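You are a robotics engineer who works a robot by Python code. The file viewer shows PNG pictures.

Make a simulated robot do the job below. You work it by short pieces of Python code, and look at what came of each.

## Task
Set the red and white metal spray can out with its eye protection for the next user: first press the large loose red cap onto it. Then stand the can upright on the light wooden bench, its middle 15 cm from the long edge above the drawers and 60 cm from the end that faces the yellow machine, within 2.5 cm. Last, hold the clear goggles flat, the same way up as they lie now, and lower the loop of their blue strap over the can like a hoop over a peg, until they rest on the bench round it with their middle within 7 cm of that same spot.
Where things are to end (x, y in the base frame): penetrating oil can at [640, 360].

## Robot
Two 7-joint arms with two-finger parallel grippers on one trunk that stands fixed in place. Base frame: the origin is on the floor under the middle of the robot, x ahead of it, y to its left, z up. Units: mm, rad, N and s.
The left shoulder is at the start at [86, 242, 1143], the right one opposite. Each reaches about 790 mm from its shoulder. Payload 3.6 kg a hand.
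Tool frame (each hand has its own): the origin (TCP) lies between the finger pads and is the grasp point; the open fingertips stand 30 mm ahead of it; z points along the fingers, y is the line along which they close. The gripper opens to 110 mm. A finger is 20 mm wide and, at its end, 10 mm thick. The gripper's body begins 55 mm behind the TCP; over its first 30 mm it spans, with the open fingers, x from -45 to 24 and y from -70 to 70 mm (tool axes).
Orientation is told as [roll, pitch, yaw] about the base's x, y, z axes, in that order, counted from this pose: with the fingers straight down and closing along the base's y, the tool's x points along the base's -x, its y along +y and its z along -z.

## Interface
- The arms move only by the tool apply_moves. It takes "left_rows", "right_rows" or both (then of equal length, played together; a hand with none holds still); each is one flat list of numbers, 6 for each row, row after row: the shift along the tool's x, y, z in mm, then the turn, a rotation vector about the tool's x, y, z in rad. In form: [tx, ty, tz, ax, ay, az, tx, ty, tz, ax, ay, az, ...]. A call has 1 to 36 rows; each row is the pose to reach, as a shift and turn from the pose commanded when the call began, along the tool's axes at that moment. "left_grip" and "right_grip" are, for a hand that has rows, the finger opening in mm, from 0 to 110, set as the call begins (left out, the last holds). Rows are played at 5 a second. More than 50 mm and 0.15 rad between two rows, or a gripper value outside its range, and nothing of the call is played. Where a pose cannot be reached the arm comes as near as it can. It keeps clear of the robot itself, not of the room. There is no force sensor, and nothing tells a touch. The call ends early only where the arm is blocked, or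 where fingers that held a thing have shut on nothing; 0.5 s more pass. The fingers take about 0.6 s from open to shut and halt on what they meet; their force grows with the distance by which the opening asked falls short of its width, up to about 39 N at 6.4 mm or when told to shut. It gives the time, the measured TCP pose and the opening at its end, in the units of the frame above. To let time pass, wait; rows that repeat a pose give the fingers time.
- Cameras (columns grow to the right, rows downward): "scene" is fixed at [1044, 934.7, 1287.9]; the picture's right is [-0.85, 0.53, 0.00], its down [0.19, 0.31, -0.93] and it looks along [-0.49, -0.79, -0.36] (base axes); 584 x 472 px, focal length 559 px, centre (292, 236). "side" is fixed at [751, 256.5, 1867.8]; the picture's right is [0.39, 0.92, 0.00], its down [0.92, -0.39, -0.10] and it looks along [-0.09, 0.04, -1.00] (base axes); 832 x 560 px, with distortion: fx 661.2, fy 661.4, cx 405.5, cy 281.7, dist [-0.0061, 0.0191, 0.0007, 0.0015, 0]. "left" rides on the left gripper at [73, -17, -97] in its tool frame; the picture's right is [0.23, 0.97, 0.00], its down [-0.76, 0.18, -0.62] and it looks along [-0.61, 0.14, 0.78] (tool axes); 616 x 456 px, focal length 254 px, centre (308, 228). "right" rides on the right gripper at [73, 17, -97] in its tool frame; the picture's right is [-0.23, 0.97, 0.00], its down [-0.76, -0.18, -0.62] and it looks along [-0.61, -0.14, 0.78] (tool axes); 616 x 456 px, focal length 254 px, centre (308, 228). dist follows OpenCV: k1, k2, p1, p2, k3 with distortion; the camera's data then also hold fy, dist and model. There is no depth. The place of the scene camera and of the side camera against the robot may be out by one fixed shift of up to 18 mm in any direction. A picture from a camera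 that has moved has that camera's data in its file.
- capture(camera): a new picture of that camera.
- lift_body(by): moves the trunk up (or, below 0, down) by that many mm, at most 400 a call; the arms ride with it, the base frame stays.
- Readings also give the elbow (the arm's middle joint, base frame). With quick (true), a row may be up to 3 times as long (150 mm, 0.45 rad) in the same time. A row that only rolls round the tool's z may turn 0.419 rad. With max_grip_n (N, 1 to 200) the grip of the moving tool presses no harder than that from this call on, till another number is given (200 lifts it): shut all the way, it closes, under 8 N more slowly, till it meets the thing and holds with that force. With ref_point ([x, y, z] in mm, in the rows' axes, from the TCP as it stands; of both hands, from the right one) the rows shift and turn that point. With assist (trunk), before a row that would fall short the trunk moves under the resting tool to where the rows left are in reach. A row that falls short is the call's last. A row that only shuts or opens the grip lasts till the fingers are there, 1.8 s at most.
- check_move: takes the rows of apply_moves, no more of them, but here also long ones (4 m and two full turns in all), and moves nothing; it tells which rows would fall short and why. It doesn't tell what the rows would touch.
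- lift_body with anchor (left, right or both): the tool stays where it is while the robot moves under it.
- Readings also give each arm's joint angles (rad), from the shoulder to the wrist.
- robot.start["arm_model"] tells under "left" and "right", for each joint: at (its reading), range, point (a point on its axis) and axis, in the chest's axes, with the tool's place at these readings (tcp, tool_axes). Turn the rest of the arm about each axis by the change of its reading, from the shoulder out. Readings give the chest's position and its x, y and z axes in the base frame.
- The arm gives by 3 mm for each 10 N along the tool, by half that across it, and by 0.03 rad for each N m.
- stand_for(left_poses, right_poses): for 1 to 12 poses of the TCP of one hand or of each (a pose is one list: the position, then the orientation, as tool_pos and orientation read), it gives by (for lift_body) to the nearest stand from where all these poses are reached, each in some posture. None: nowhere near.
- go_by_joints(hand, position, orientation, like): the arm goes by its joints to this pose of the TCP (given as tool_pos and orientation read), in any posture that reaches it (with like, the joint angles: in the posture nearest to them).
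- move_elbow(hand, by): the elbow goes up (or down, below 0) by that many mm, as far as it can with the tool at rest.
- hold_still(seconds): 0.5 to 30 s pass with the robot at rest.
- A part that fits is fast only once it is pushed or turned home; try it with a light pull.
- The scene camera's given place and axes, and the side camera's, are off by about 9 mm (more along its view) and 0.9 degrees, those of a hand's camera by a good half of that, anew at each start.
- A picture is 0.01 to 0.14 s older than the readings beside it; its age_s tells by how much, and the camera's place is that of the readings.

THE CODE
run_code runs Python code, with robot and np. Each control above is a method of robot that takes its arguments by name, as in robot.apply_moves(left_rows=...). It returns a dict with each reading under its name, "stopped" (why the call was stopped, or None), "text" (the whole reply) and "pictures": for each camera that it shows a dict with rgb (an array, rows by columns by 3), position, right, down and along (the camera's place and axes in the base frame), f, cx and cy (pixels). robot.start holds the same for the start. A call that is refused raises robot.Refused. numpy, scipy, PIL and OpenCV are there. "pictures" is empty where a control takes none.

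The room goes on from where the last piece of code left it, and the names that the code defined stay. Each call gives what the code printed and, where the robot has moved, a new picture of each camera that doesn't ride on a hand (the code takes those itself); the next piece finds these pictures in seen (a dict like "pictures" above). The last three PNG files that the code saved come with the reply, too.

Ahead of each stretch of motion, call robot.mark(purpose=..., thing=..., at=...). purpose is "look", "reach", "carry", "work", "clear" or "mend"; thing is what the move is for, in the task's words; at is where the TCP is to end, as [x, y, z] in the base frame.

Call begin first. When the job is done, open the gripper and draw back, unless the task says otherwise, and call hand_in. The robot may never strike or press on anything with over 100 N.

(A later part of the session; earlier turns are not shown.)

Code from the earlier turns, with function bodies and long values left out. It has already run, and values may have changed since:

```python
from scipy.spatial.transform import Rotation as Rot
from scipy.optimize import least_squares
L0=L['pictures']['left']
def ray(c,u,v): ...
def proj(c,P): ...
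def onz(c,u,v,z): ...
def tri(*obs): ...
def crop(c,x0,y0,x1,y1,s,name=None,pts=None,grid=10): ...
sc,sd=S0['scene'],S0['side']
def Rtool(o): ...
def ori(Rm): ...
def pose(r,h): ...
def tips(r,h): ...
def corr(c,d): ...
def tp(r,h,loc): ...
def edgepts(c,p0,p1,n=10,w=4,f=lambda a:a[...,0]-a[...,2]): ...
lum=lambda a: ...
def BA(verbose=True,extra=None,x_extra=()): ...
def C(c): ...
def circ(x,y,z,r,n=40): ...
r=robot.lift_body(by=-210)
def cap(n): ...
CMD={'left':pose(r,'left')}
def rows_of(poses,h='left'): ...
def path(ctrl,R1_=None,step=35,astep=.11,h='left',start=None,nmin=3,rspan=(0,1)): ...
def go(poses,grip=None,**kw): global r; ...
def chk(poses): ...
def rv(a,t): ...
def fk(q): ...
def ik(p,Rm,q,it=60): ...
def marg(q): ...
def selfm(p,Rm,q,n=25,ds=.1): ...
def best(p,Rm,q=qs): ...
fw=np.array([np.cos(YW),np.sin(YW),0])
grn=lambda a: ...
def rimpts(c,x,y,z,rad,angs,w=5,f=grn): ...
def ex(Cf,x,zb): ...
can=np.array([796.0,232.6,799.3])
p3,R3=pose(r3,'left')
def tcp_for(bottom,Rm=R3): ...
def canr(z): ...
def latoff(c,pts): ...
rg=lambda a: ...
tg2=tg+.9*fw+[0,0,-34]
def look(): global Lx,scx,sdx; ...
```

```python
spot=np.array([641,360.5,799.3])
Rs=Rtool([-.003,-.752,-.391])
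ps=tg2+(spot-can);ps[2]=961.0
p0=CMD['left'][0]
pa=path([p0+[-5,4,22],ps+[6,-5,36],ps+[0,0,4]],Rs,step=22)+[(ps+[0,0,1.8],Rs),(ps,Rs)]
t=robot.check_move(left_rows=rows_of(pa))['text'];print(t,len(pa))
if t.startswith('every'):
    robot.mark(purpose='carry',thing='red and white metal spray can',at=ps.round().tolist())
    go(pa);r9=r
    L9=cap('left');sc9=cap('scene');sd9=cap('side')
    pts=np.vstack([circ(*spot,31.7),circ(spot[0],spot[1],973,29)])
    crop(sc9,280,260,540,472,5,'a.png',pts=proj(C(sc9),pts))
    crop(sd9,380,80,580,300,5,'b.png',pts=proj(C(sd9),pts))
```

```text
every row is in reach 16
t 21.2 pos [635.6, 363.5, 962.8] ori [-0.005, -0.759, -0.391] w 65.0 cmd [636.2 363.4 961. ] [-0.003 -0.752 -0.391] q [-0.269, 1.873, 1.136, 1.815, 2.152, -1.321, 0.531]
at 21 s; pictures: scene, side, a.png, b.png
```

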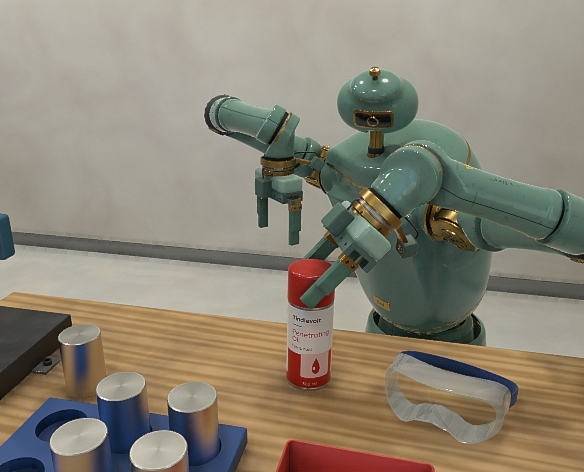

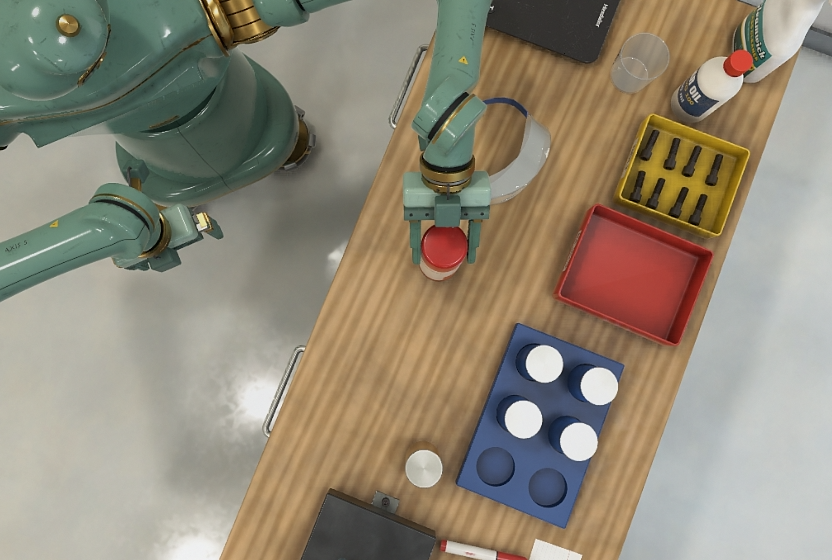

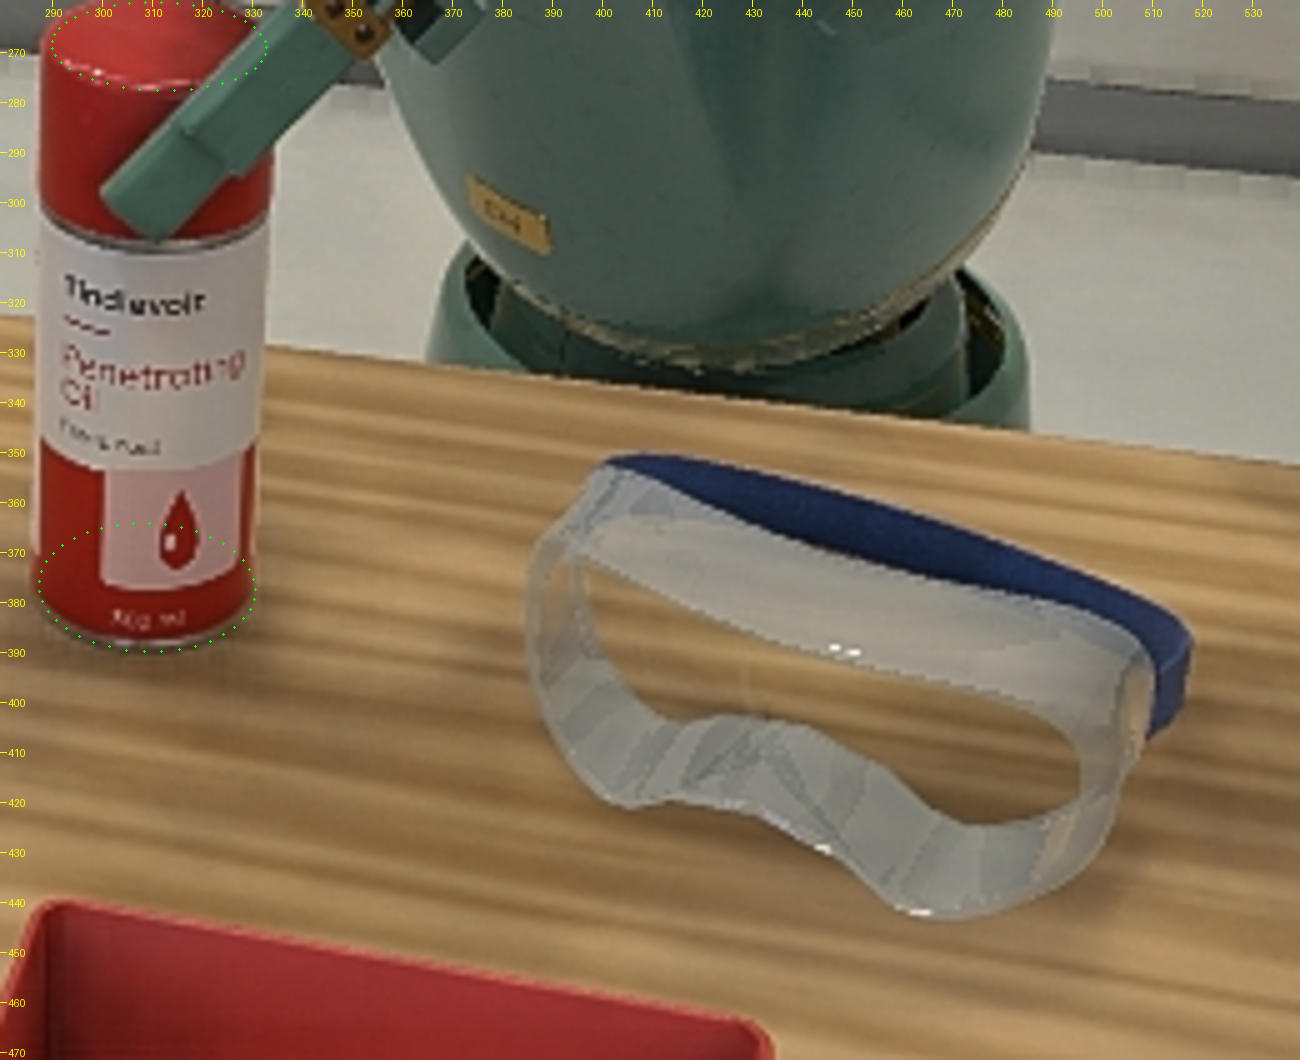

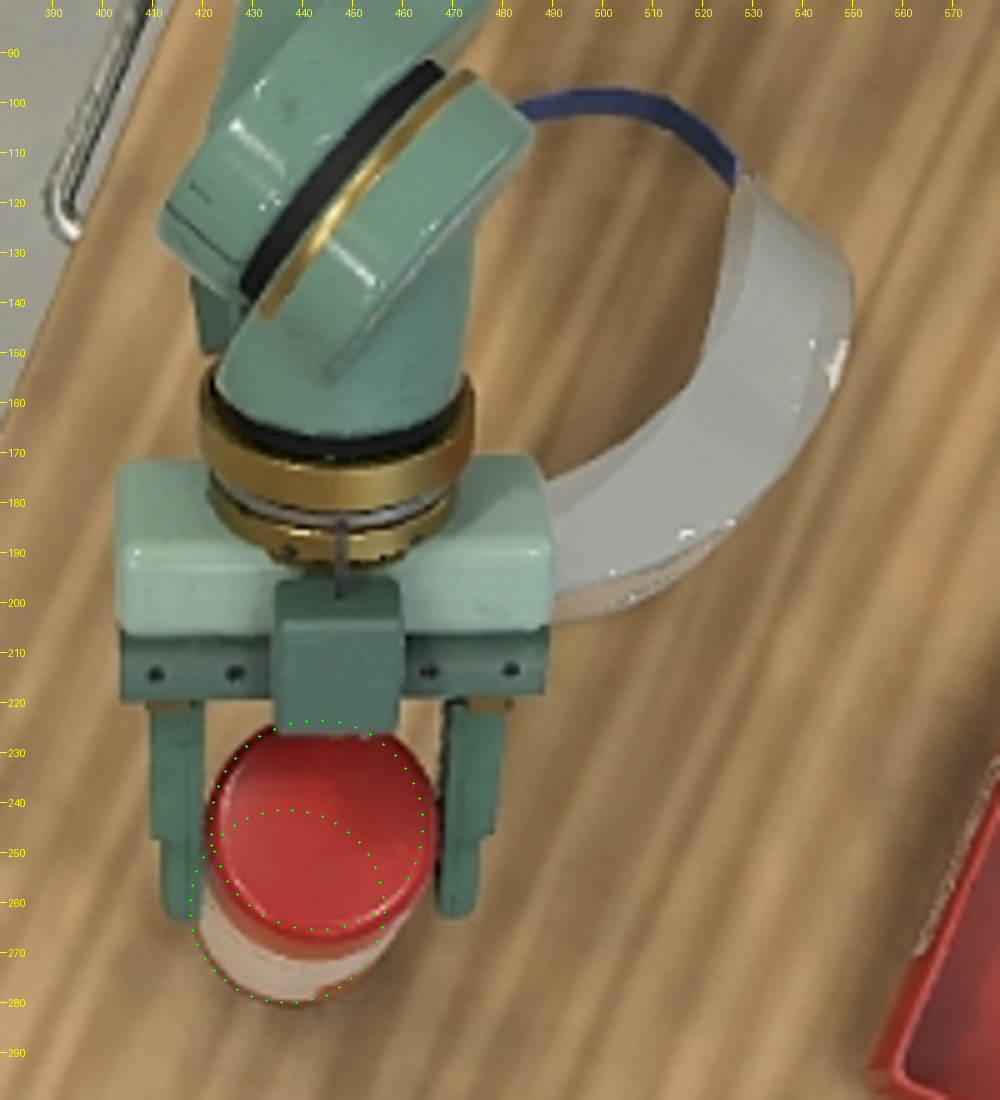

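```python
def dens(poly):
    poly=np.array(poly,float);return np.vstack([np.linspace(a,b,40) for a,b in zip(poly[:-1],poly[1:])])
def curve3(c1,pts,c2,poly,zr=(795,900)):
    Pd=dens(poly);out=[];zs=np.arange(*zr,.25)
    for u,v in pts:
        o,d=ray(C(c1),u,v);Q=o+np.outer((zs-o[2])/d[2],d);q=proj(C(c2),Q)
        dd=np.linalg.norm(q[:,None]-Pd[None],axis=2).min(1);out.append(np.r_[Q[dd.argmin()],dd.min()])
    return np.array(out)
e1=onz(C(sd),526.7,111,845);e2=onz(C(sd),464.5,183.5,845)
G0=(e1+e2)/2;G0[2]=0;gl=(e1-e2)/np.linalg.norm(e1-e2);gf=np.array([gl[1],-gl[0],0]);GR=np.array([gf,gl,[0,0,1]]).T
print(e1,e2,np.linalg.norm(e1-e2),np.degrees(np.arctan2(gf[1],gf[0])))
loc=lambda P:((np.atleast_2d(P)[:,:3]-G0)@GR).round(1)
sc_in=[(410,355.5),(420,360),(430,364.5),(440,368),(450,371),(460,374),(470,376),(480,378),(495,381)]
sc_out=[(396,371),(411,378),(420,382.5),(430,386.5),(440,389.5),(450,391.5),(470,396),(485,400.5)]
sd_in=[(477,188),(490,184),(504,173),(517,158),(524,147),(529,133),(531,120)]
sd_out=[(487,200),(503,196),(516,191),(526,184),(537,173),(541,160),(545,135)]
l_out=[(304,208),(310,216),(322,221.5),(337,223),(355,220),(370,211),(379,201)];l_in=[(312,201.5),(322,205),(335,207),(352,204),(362,199),(372,191)]
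for n,a,c2,b in(('in sd',sc_in,sd,sd_in),('in L',sc_in,L0,l_in),('out sd',sc_out,sd,sd_out),('out L',sc_out,L0,l_out)):
    print(n,loc(curve3(sc,a,c2,b)).tolist())
sd_bin=[(466,185),(480,179),(495,173),(505,167),(517,157),(522,143),(525,125)]
l_bin=[(300,184),(312,184),(320,186),(330,190),(340,190.5),(350,186),(360,178),(375,170)]
sc_bin=[(403,395),(412,403),(425,402),(440,404),(455,411),(465,419),(475,424),(488,422)]
print('bottom inner',loc(curve3(sc,sc_bin,L0,l_bin)).tolist());print('bottom inner',loc(curve3(sc,sc_bin,sd,sd_bin)).tolist())
sd_st=[(464.5,183.5),(452,176.5),(444,168),(439.5,155),(442,139),(451,125),(465,111),(480,101.5),(500,97),(515,101),(526.7,111)]
l_st=[(299,188),(293.5,170),(296,157),(305,144),(320,136),(335,132.5),(350,132.5),(363,135),(374,143),(381,154),(382,172)]
print('strap top',loc(curve3(sc,[(410,350.5),(425,352.5),(440,356),(460,361.5),(480,368.5),(500,376.5),(512,382.5)],sd,sd_st)).tolist())
print('strap top',loc(curve3(sd,sd_st[2:-2],L0,l_st)).tolist())
print('bottom front',loc(np.array([onz(C(sc),u,v,800) for u,v in[(404,421),(466,443.5)]])))
print('outline',loc(np.array([onz(C(sd),u,v,820) for u,v in[(485,204),(500,203),(512,197),(546,160),(550,142),(548,130)]])))
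print('nose',loc(tri((sc,428,420),(L0,339,205))[0]))
```

```text
[481.902 584.79  845.   ] [550.277 445.688 845.   ] 154.99893195015642 26.176371047844857
in sd [[35.9, -49.3, 880.2], [38.7, -34.9, 880.0], [38.9, -21.4, 878.0], [38.7, -8.4, 877.2], [37.7, 4.1, 876.8], [36.1, 16.3, 875.8], [32.3, 27.9, 874.8], [28.5, 39.3, 873.8], [19.4, 56.0, 870.0]]
in L [[17.2, -54.9, 868.0], [25.9, -38.4, 871.5], [31.3, -23.4, 873.0], [34.1, -9.5, 874.2], [34.0, 3.3, 874.2], [34.2, 16.0, 874.5], [30.8, 27.6, 873.8], [26.2, 39.0, 872.2], [17.9, 55.8, 869.0]]
out sd [[60.9, -58.0, 868.0], [72.4, -34.3, 873.0], [75.2, -21.8, 872.8], [76.3, -8.8, 872.5], [75.8, 3.4, 872.5], [71.6, 14.4, 871.2], [60.7, 36.1, 866.2], [52.3, 52.5, 860.8]]
out L [[56.7, -59.4, 865.0], [68.5, -35.5, 870.2], [72.7, -22.5, 871.0], [74.6, -9.3, 871.2], [74.4, 3.0, 871.5], [73.7, 14.9, 872.8], [66.0, 37.0, 870.0], [58.6, 53.4, 865.2]]
bottom inner [[16.6, -59.5, 802.0], [24.6, -43.5, 800.2], [29.7, -24.7, 812.8], [33.3, -4.1, 820.2], [32.1, 15.7, 816.5], [30.3, 29.0, 808.2], [26.2, 41.4, 802.8], [18.1, 55.5, 806.2]]
bottom inner [[7.4, -62.3, 795.0], [17.8, -45.4, 795.0], [20.4, -27.1, 805.8], [30.6, -4.7, 818.2], [33.8, 16.0, 817.8], [31.0, 29.2, 808.8], [26.9, 41.5, 803.2], [19.1, 55.6, 807.0]]
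strap top [[-46.0, -74.6, 834.8], [-65.8, -57.6, 826.2], [-77.7, -37.9, 820.2], [-81.6, -8.9, 818.5], [-80.1, 20.6, 817.8], [-70.6, 50.2, 820.5], [-54.4, 68.4, 827.2]]
strap top [[-43.8, -73.6, 822.0], [-61.2, -65.3, 835.8], [-77.0, -39.3, 824.0], [-81.5, -10.9, 820.8], [-78.9, 21.4, 822.2], [-70.1, 48.8, 824.5], [-48.7, 71.9, 834.5]]
bottom front [[ 65.2 -39.9 800. ]
 [ 65.   40.4 800. ]]
outline [[ 44.5 -75.8 820. ]
 [ 61.9 -58.9 820. ]
 [ 70.4 -38.7 820. ]
 [ 73.6  44.3 820. ]
 [ 59.6  71.7 820. ]
 [ 44.4  85.2 820. ]]
nose [[ 68.5 -15.2 808.5]]
at 21 s; pictures: none, as the robot has not moved
```

```python
def grasp(l,th,dz=5):
    a=np.arctan(l/90);nrm=np.array([np.cos(a),np.sin(a),0])
    pin=np.array([34.7-l*l/180-1,l,872.]);lo=100*np.tan(a);pout=np.array([74.5-lo*lo/200,lo,872.])
    w=(pout-pin)@nrm;c=G0+GR@(pin+nrm*w/2)
    Rm=Rtool([0,-th,np.arctan2(gf[1],gf[0])+a-np.pi/2]);return c-Rm[:,2]*dz,Rm,w
def box(x0,x1,y0,y1,z0,z1): return np.array(np.meshgrid(np.linspace(x0,x1,7),np.linspace(y0,y1,9),np.linspace(z0,z1,9))).reshape(3,-1).T
def hand(w): return {'fing':np.vstack([box(-10,10,s*w/2,s*(w/2+10),5,30) for s in(-1,1)]+[box(-11,11,s*w/2,s*(w/2+16),-55,5) for s in(-1,1)]),'body':np.vstack([box(-24,24,-58,58,-105,-55),box(-45,-24,-19,19,-97,-55),box(-40,40,-40,40,-190,-105)]),'cam':box(50,100,-42,8,-130,-75)}
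ll=np.linspace(-76,76,31)
gin=np.c_[34.7-ll**2/180,ll,np.full(31,840)]
stp=dens([(0,-76),(-25,-78),(-46,-72),(-64,-57),(-76,-37),(-80,-9),(-78.5,20),(-69,49),(-53,67),(-25,78),(0,76)])[::5]
gloop=np.vstack([gin,np.c_[stp,np.full(len(stp),820)]])
def clear(Pw,c,top=974):
    dr=np.linalg.norm(Pw[:,:2]-c[:2],axis=1)-32.5;dz=Pw[:,2]-top
    return np.where(dz>0,np.hypot(np.maximum(dr,0),dz),dr).min().round(1)
qn=np.array(r['left_joint angles'])
for l,th in((20,.75),(28,.7),(28,.8),(33,.75),(33,.85)):
    p,Rm,w=grasp(l,th);print(l,th,p.round(),ori(Rm),round(w,1),best(p,Rm,qn),best(p+[0,0,60],Rm,qn)[0])
    for cl in((-22,-10),(-24,-18),(-20,-22)):
        c=G0+GR@np.array([*cl,0])
        print('    can at',cl,{k:float(clear(v@Rm.T+p,c)) for k,v in hand(w+12).items()},'loop',clear(gloop@GR.T+G0,c))
```

```text
20 0.75 [549. 562. 876.] [ 0.    -0.75  -0.895] 40.1 (np.float64(0.1), array([-0.92,  1.59,  1.68,  1.26,  2.76, -1.86, -0.52]), array([212., 552., 937.])) 0.06
    can at (-22, -10) {'fing': 5.5, 'body': 13.5, 'cam': 82.3} loop 22.8
    can at (-24, -18) {'fing': 11.3, 'body': 21.7, 'cam': 90.5} loop 21.7
    can at (-20, -22) {'fing': 10.7, 'body': 24.8, 'cam': 94.1} loop 16.7
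28 0.7 [542. 569. 876.] [ 0.    -0.7   -0.812] 39.4 (np.float64(0.31), array([ 0.95,  1.27,  0.26,  1.32,  2.55, -2.32, -0.05]), array([244., 541., 866.])) 0.13
    can at (-22, -10) {'fing': 7.8, 'body': 14.3, 'cam': 84.7} loop 22.8
    can at (-24, -18) {'fing': 14.4, 'body': 22.6, 'cam': 92.7} loop 21.7
    can at (-20, -22) {'fing': 14.4, 'body': 25.9, 'cam': 96.6} loop 16.7
28 0.8 [542. 569. 875.] [ 0.    -0.8   -0.812] 39.4 (np.float64(0.3), array([ 0.89,  1.22,  0.38,  1.31,  2.56, -2.3 , -0.08]), array([243., 538., 851.])) 0.09
    can at (-22, -10) {'fing': 8.1, 'body': 19.7, 'cam': 87.0} loop 22.8
    can at (-24, -18) {'fing': 14.7, 'body': 27.9, 'cam': 95.0} loop 21.7
    can at (-20, -22) {'fing': 14.2, 'body': 31.5, 'cam': 98.9} loop 16.7
33 0.75 [537. 573. 876.] [ 0.    -0.75  -0.762] 38.9 (np.float64(0.34), array([ 0.82,  1.26,  0.41,  1.35,  2.52, -2.26, -0.06]), array([233., 542., 857.])) 0.14
    can at (-22, -10) {'fing': 9.8, 'body': 19.4, 'cam': 88.3} loop 22.8
    can at (-24, -18) {'fing': 16.8, 'body': 27.6, 'cam': 96.3} loop 21.7
    can at (-20, -22) {'fing': 16.4, 'body': 31.2, 'cam': 100.4} loop 16.7
33 0.85 [537. 574. 875.] [ 0.    -0.85  -0.762] 38.9 (np.float64(0.33), array([ 0.81,  1.18,  0.51,  1.34,  2.53, -2.28, -0.06]), array([238., 535., 837.])) 0.22
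    can at (-22, -10) {'fing': 10.0, 'body': 24.8, 'cam': 90.2} loop 22.8
    can at (-24, -18) {'fing': 17.1, 'body': 32.9, 'cam': 98.2} loop 21.7
    can at (-20, -22) {'fing': 16.2, 'body': 36.7, 'cam': 102.3} loop 16.7
at 21 s; pictures: none, as the robot has not moved
```

```python
pG,RG,wG=grasp(30,.72,3);preG=pG-RG[:,2]*55
p0,R0_=CMD['left'];zt=R0_[:,2]
pa=path([p0-zt*130,p0-zt*130+[0,30,0],preG-RG[:,2]*30+[0,0,60],preG],RG,step=34,rspan=(.2,.95))
for p,Rm in pa: print(p.round(),clear(hand(82)['fing']@Rm.T+p,spot))
Rend=Rot.from_euler('z',.25).as_matrix()@RG
def endpos(cl,dy,pG_=None):
    c=G0+GR@np.array([*cl,0]);return np.r_[spot[:2],0]+Rot.from_euler('z',dy).as_matrix()@((pG if pG_ is None else pG_)-c)
pE=endpos((-20,-15),.25);print(pG,pE)
t=robot.check_move(left_rows=rows_of(pa+[(pG,RG),(pG+[0,0,80],RG),(pG+[20,-25,190],Rend),(pE+[0,0,195],Rend),(pE,Rend)]))['text'];print(t)
if t.startswith('every'):
    robot.mark(purpose='clear',thing='red and white metal spray can',at=p0.round().tolist())
    go([(p0+[0,0,1],R0_)],grip=82)
    robot.mark(purpose='reach',thing='clear goggles',at=pG.round().tolist())
    go(pa);r10=r
    L10=cap('left');sc10=cap('scene');sd10=cap('side')
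    l2=np.linspace(-45,45,19);ztop=874-l2**2/800
    gtop=np.vstack([np.c_[34.7-l2**2/180,l2,ztop],np.c_[74.5-l2**2/200,l2,ztop-2]])@GR.T+G0
    crop(L10,100,0,616,330,3,'l.png',pts=proj(C(L10),gtop),grid=20)
    crop(sd10,400,60,600,300,5,'b.png',pts=proj(C(sd10),np.vstack([gtop,pts])))
```

```text
[630. 366. 968.] 7.5
[621. 370. 979.] 7.1
[608. 378. 994.] 7.7
[ 592.  389. 1010.] 21.5
[ 576.  406. 1024.] 42.3
[ 560.  432. 1031.] 62.0
[ 548.  461. 1029.] 81.6
[ 538.  491. 1021.] 102.9
[ 529.  520. 1009.] 125.9
[523. 546. 994.] 149.2
[518. 568. 977.] 170.7
[515. 584. 958.] 186.9
[514. 594. 940.] 196.3
[514. 597. 925.] 198.4
[516. 596. 916.] 197.1
[541.188 570.008 874.255] [657.234 444.171 874.255]
every row is in reach
t 22.1 pos [636.2, 363.9, 961.4] ori [-0.003, -0.751, -0.392] w 82.0 cmd [636.2 363.4 962. ] [-0.003 -0.752 -0.391] q [-0.269, 1.878, 1.133, 1.813, 2.155, -1.326, 0.532]
t 25.5 pos [515.5, 597.8, 913.5] ori [-0.001, -0.724, -0.792] w 82.0 cmd [515.7 595.8 915.6] [ 0.    -0.72  -0.792] q [-0.052, 1.546, 1.023, 1.216, 2.754, -2.1, -0.293]
at 25 s; pictures: scene, side, l.png, b.png
```

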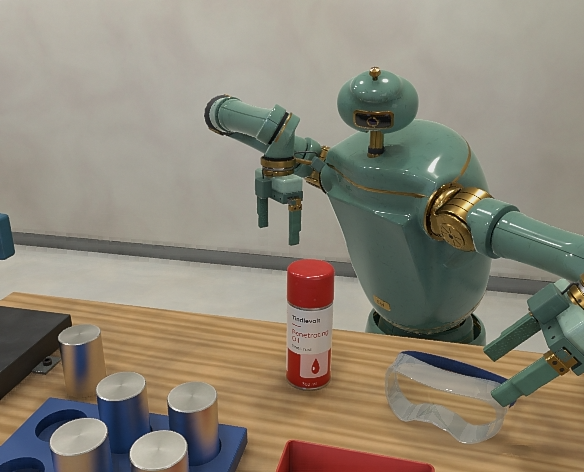

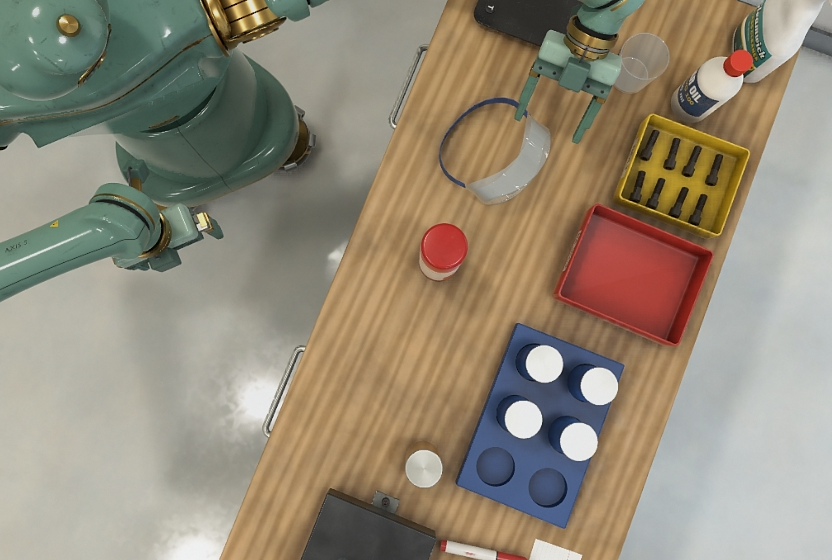

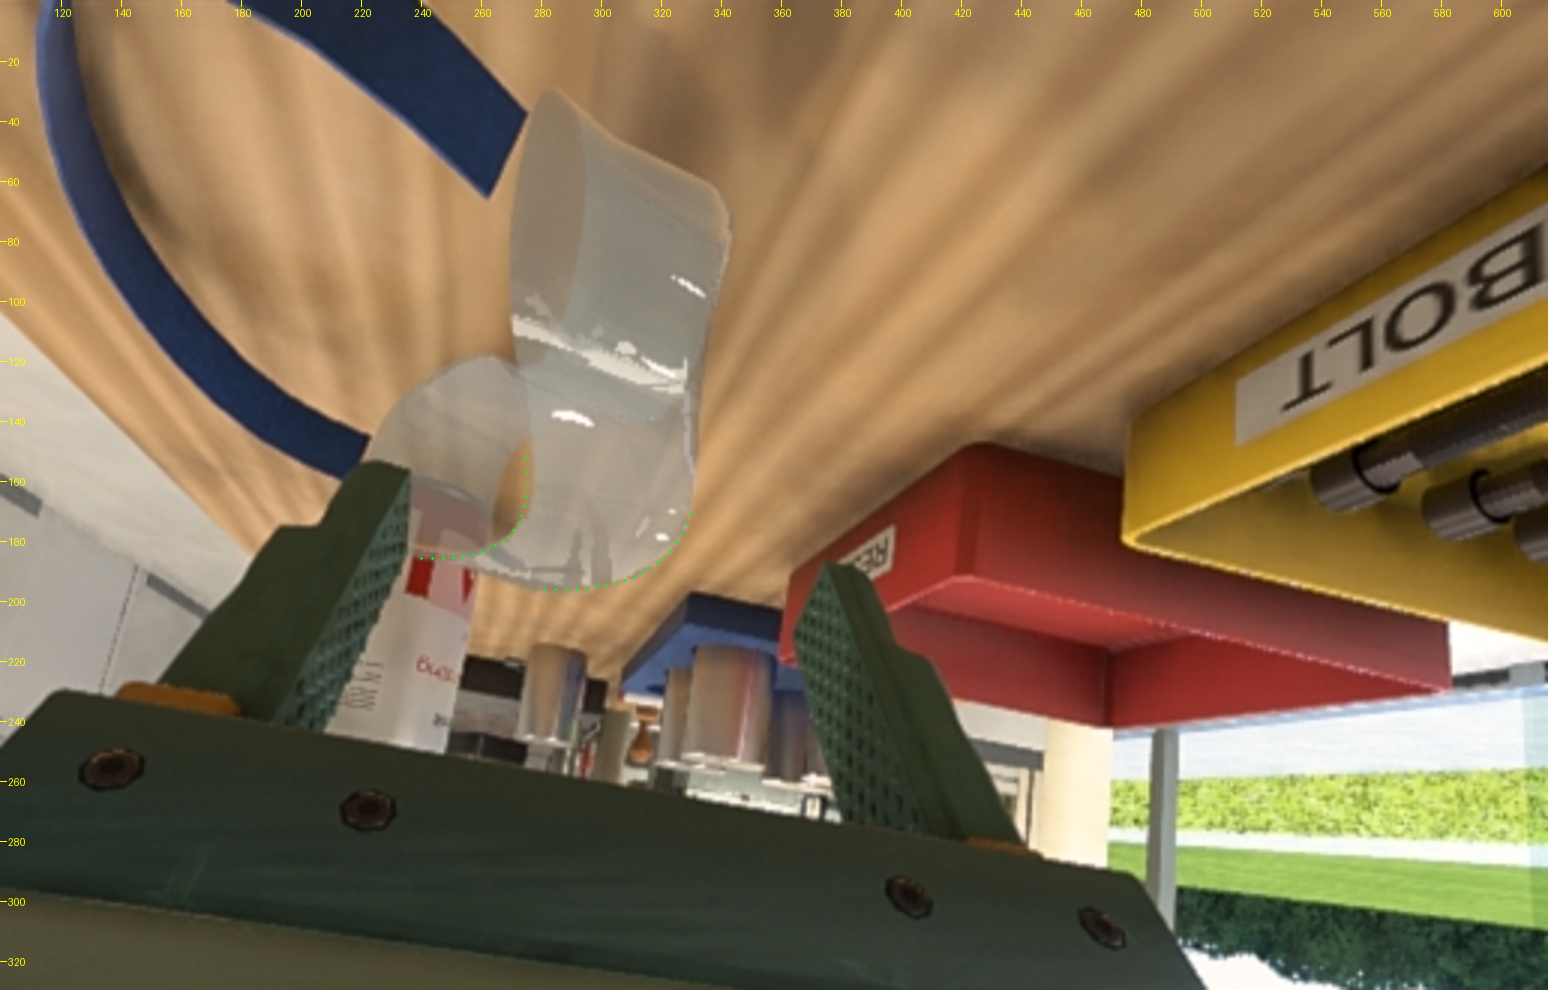

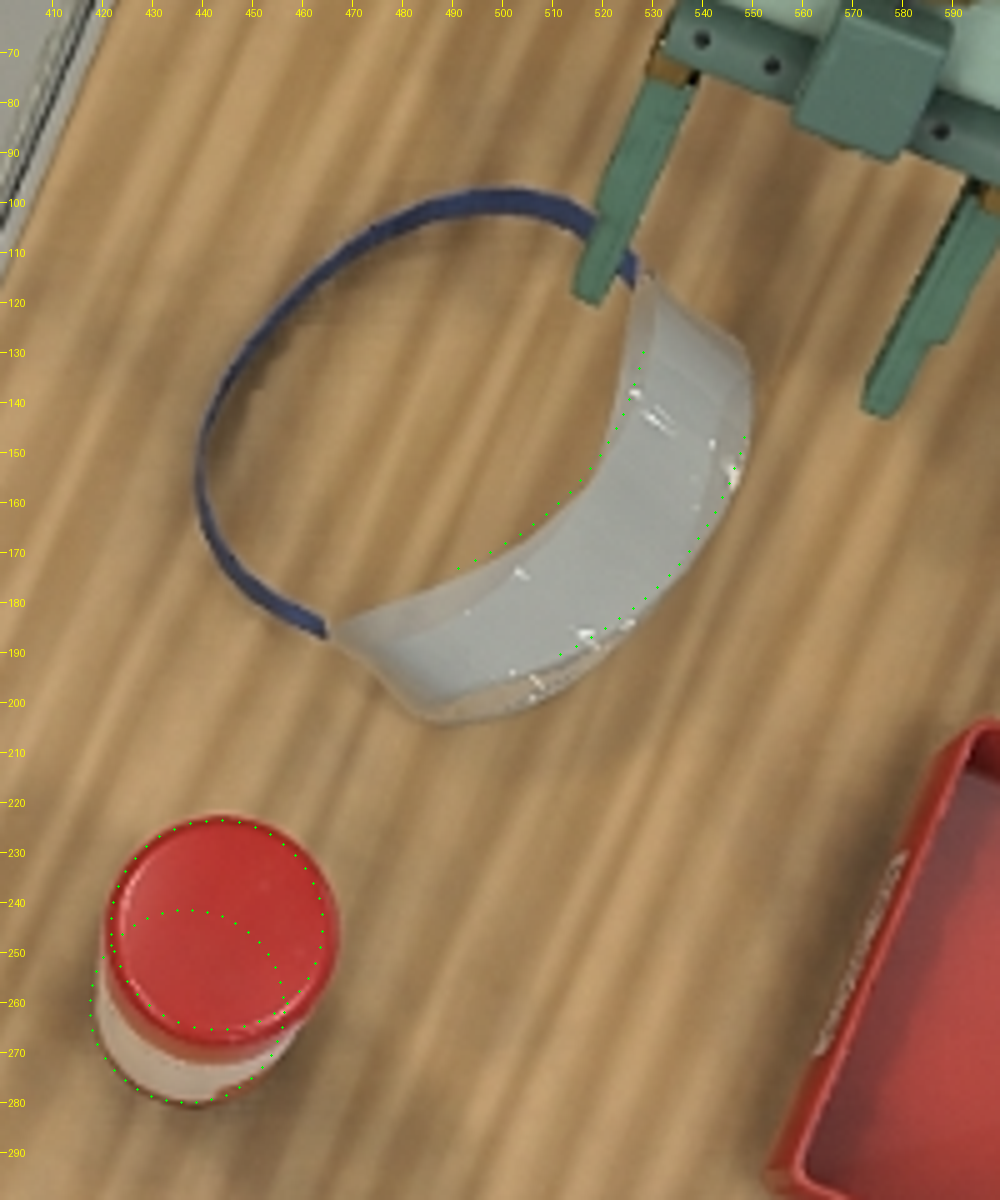

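```python
pG2=pG+RG[:,1]*.7+[0,0,.7]
go(path([pG2],RG,step=17),grip=64)
go([CMD['left']],grip=0,max_grip_n=22);r11=r
L11=cap('left');sc11=cap('scene');sd11=cap('side')
crop(L11,100,0,616,330,3,'l.png',pts=proj(C(L11),gtop),grid=20)
crop(sd11,400,60,600,300,5,'b.png',pts=proj(C(sd11),np.vstack([gtop,pts])))
crop(sc11,370,300,584,460,6,'a.png',pts=proj(C(sc11),gtop))
```

```text
t 26.8 pos [542.6, 572.8, 873.6] ori [-0.003, -0.724, -0.792] w 64.2 cmd [541.7 570.5 875. ] [ 0.    -0.72  -0.792] q [-0.108, 1.532, 0.923, 1.323, 2.662, -1.848, -0.41]
t 28.3 pos [543.1, 571.8, 874.5] ori [0.0, -0.72, -0.793] w 43.1 cmd [541.7 570.5 875. ] [ 0.    -0.72  -0.792] q [-0.106, 1.536, 0.922, 1.323, 2.658, -1.847, -0.41]
at 28 s; pictures: scene, side, l.png, b.png, a.png
```

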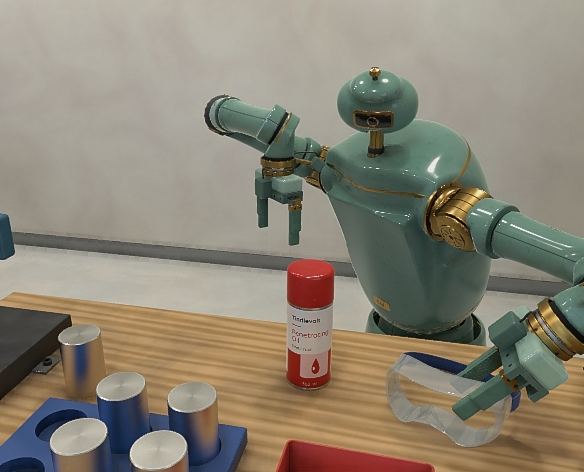

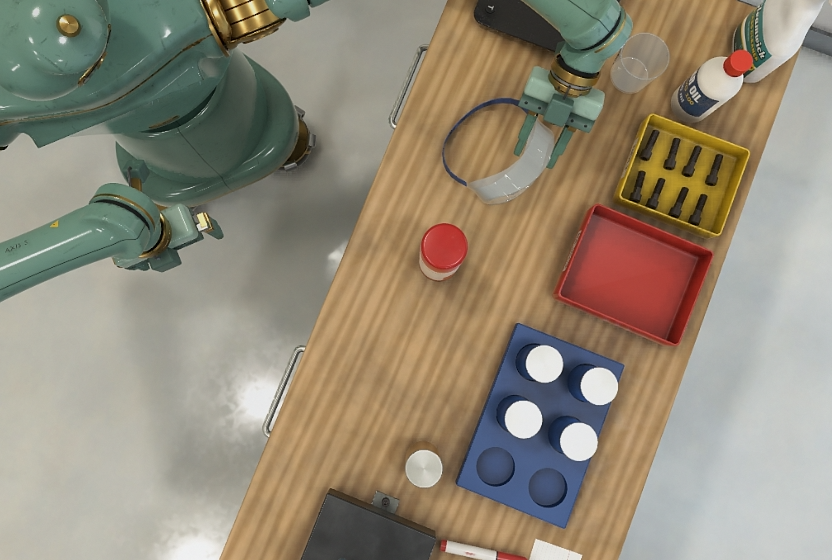

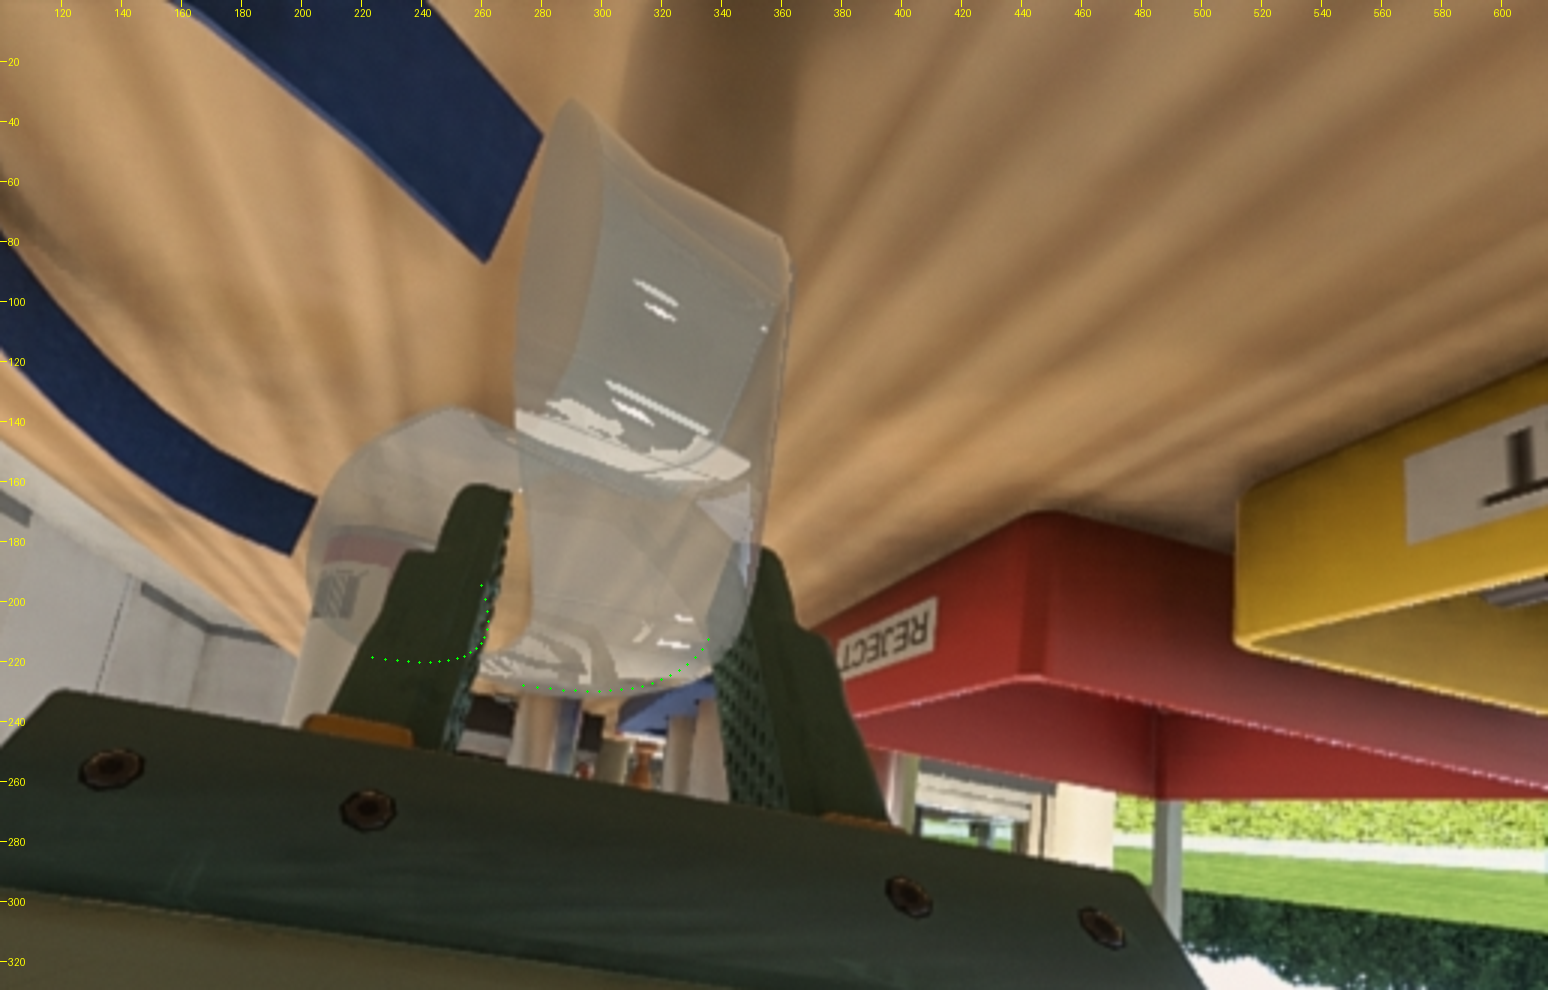

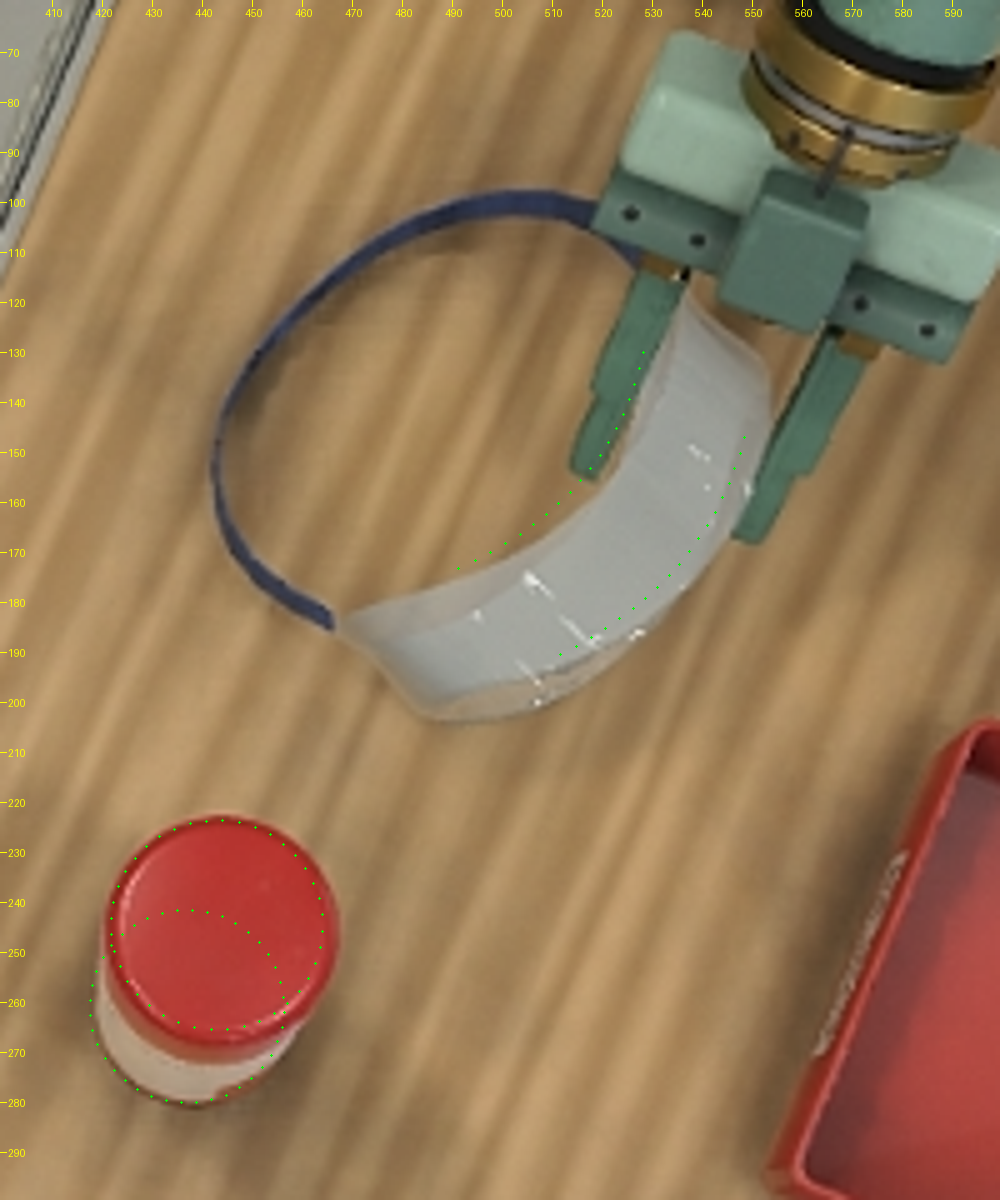

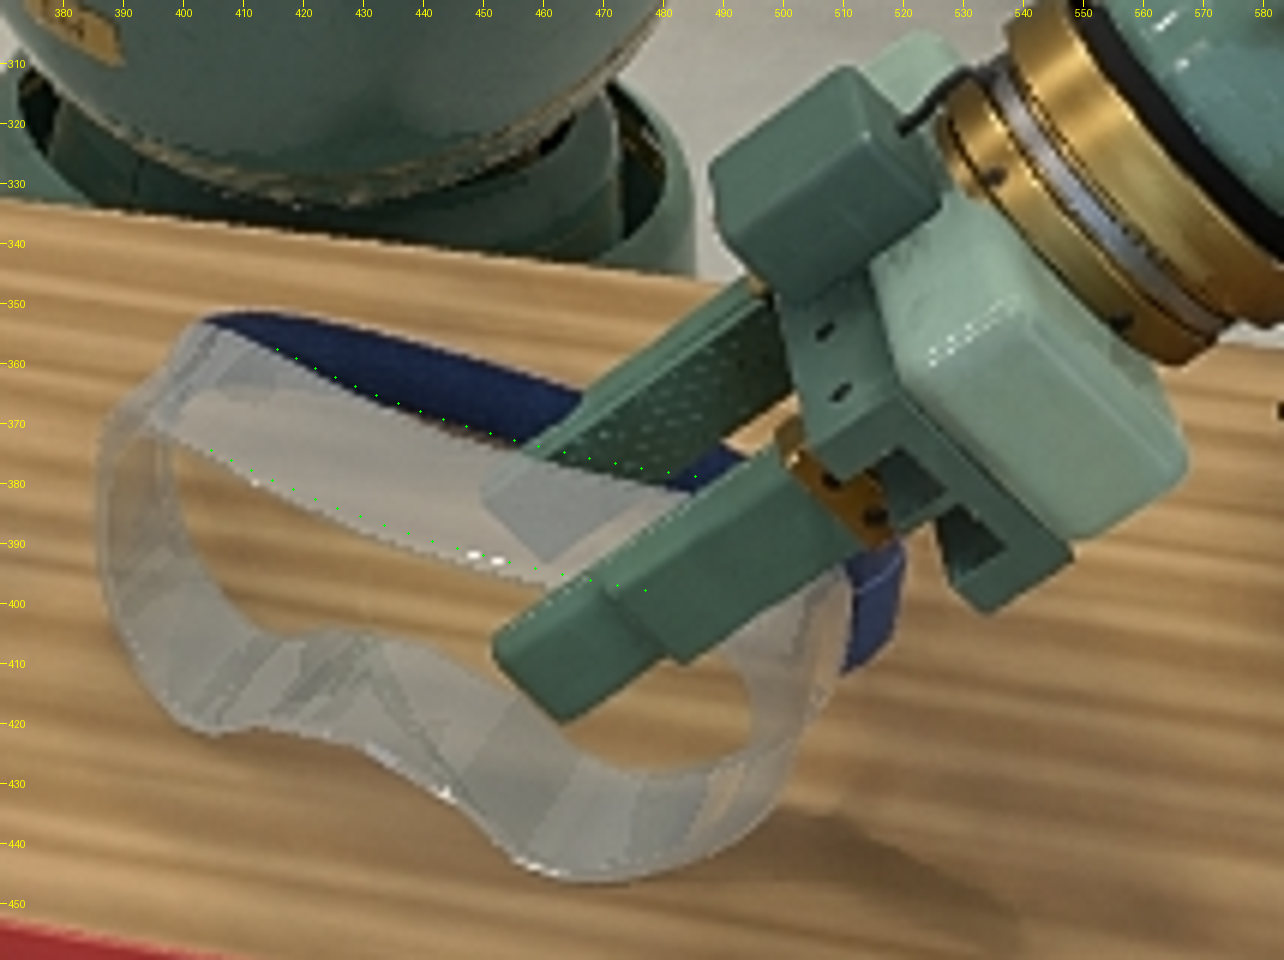

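```python
p11,R11=pose(r11,'left');CMD['left']=(p11,R11)
e2n,er2=tri((sd11,466,183.6),(L11,197,185));e1n,er1=tri((sc11,511,398),(L11,261,88));print(e1n,er1,e2n,er2)
e2o,_=tri((sd10,464.5,183.5),(L10,215,161));e1o,_=tri((sc,511,394.5),(L10,262,66));print(e1o,e2o)
an=lambda v:np.arctan2(v[1],v[0]);da=an(e1n-e2n)-an(e1o-e2o);sh=(e1n+e2n-e1o-e2o)/2;sh[2]=0;print(np.degrees(da),sh)
Rz=lambda a:Rot.from_euler('z',a).as_matrix()
G1=G0+sh;GR1=Rz(da)@GR
e=rimpts(sd10,641,360.5,972,32,np.radians(np.arange(60,230,20)),w=3)
pp=np.array([onz(C(sd10),u,v,971)[:2] for u,v in e]);cn=np.r_[least_squares(lambda c:np.linalg.norm(pp-c,axis=1)-31.5,spot[:2]).x,0];print('can',cn)
tol=lambda Pl:((Pl@GR1.T+G1)-p11)@R11
gout=np.c_[74.5-ll**2/200,ll,np.full(31,799)];gl0=gloop.copy();gl0[:,2]=799
gog_t=tol(np.vstack([gl0,gout]))
for cl in((-20,-15),(-22,-17),(-23,-20)):
    c=G1+GR1@np.array([*cl,0]);print(cl,{k:float(clear(v@R11.T+p11,c)) for k,v in hand(54).items()},clear(gloop@GR1.T+G1,c))
dy=.25;c=G1+GR1@np.array([-22,-17,0]);pE=cn+Rz(dy)@(p11-c);RE=Rz(dy)@R11
pH=pE+[0,0,190]
pa=path([p11+[0,0,130],p11+[5,-5,230],pH+[-35,38,22],pH],RE,step=30,rspan=(.1,.8))
print([float(clear(gog_t@Rm.T+p,cn)) for p,Rm in pa])
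t=robot.check_move(left_rows=rows_of(pa+[(pE,RE)]))['text'];print(t)
if t.startswith('every') and abs(da)<.15 and min(clear(gog_t@Rm.T+p,cn) for p,Rm in pa)>14:
    robot.mark(purpose='carry',thing='clear goggles',at=pE.round().tolist())
    go(pa);r12=r
    stop=np.array([(0,-77.5,845),(-46,-73.5,834),(-65,-58,826),(-77.5,-38,821),(-81.5,-9,819),(-80,21,819),(-70.5,50,822),(-54,68.5,829),(0,77.5,845)])
    vis_t=tol(np.vstack([(gtop-G0)@GR,dens(stop)[::10]]))
    def look2():
        global Lx,scx,sdx
        Lx=cap('left');scx=cap('scene');sdx=cap('side');p,Rm=pose(r,'left');V=vis_t@Rm.T+p
        crop(Lx,0,0,516,330,3,'l.png',pts=proj(C(Lx),V),grid=20)
        crop(sdx,370,140,570,330,5,'b.png',pts=proj(C(sdx),V))
        crop(scx,200,140,420,450,4,'a.png',pts=proj(C(scx),V),grid=20)
    look2()
```

```text
[495.061 578.953 838.807] [0.2, 0.2] [552.236 444.834 838.974] [1.0, 1.0]
[488.08  573.667 837.965] [551.333 442.635 839.408]
-2.6792913008400103 [3.942 3.742 0.   ]
can [642.696 361.703   0.   ]
(-20, -15) {'fing': 5.9, 'body': 17.9, 'cam': 88.2} 19.4
(-22, -17) {'fing': 8.7, 'body': 20.0, 'cam': 90.0} 20.5
(-23, -20) {'fing': 11.6, 'body': 23.1, 'cam': 93.0} 20.2
[84.7, 84.6, 84.3, 83.6, 82.2, 79.3, 72.6, 59.7, 41.5, 27.3, 28.4, 28.8, 26.1, 23.5, 24.6, 25.4]
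every row is in reach
t 31.9 pos [657.4, 445.0, 1065.0] ori [0.003, -0.722, -0.548] w 43.2 cmd [ 658.9  445.5 1064.5] [ 0.    -0.72  -0.543] q [-0.133, 2.117, 1.018, 1.141, 2.697, -1.67, 0.061]
at 32 s; pictures: scene, side, l.png, b.png, a.png
```

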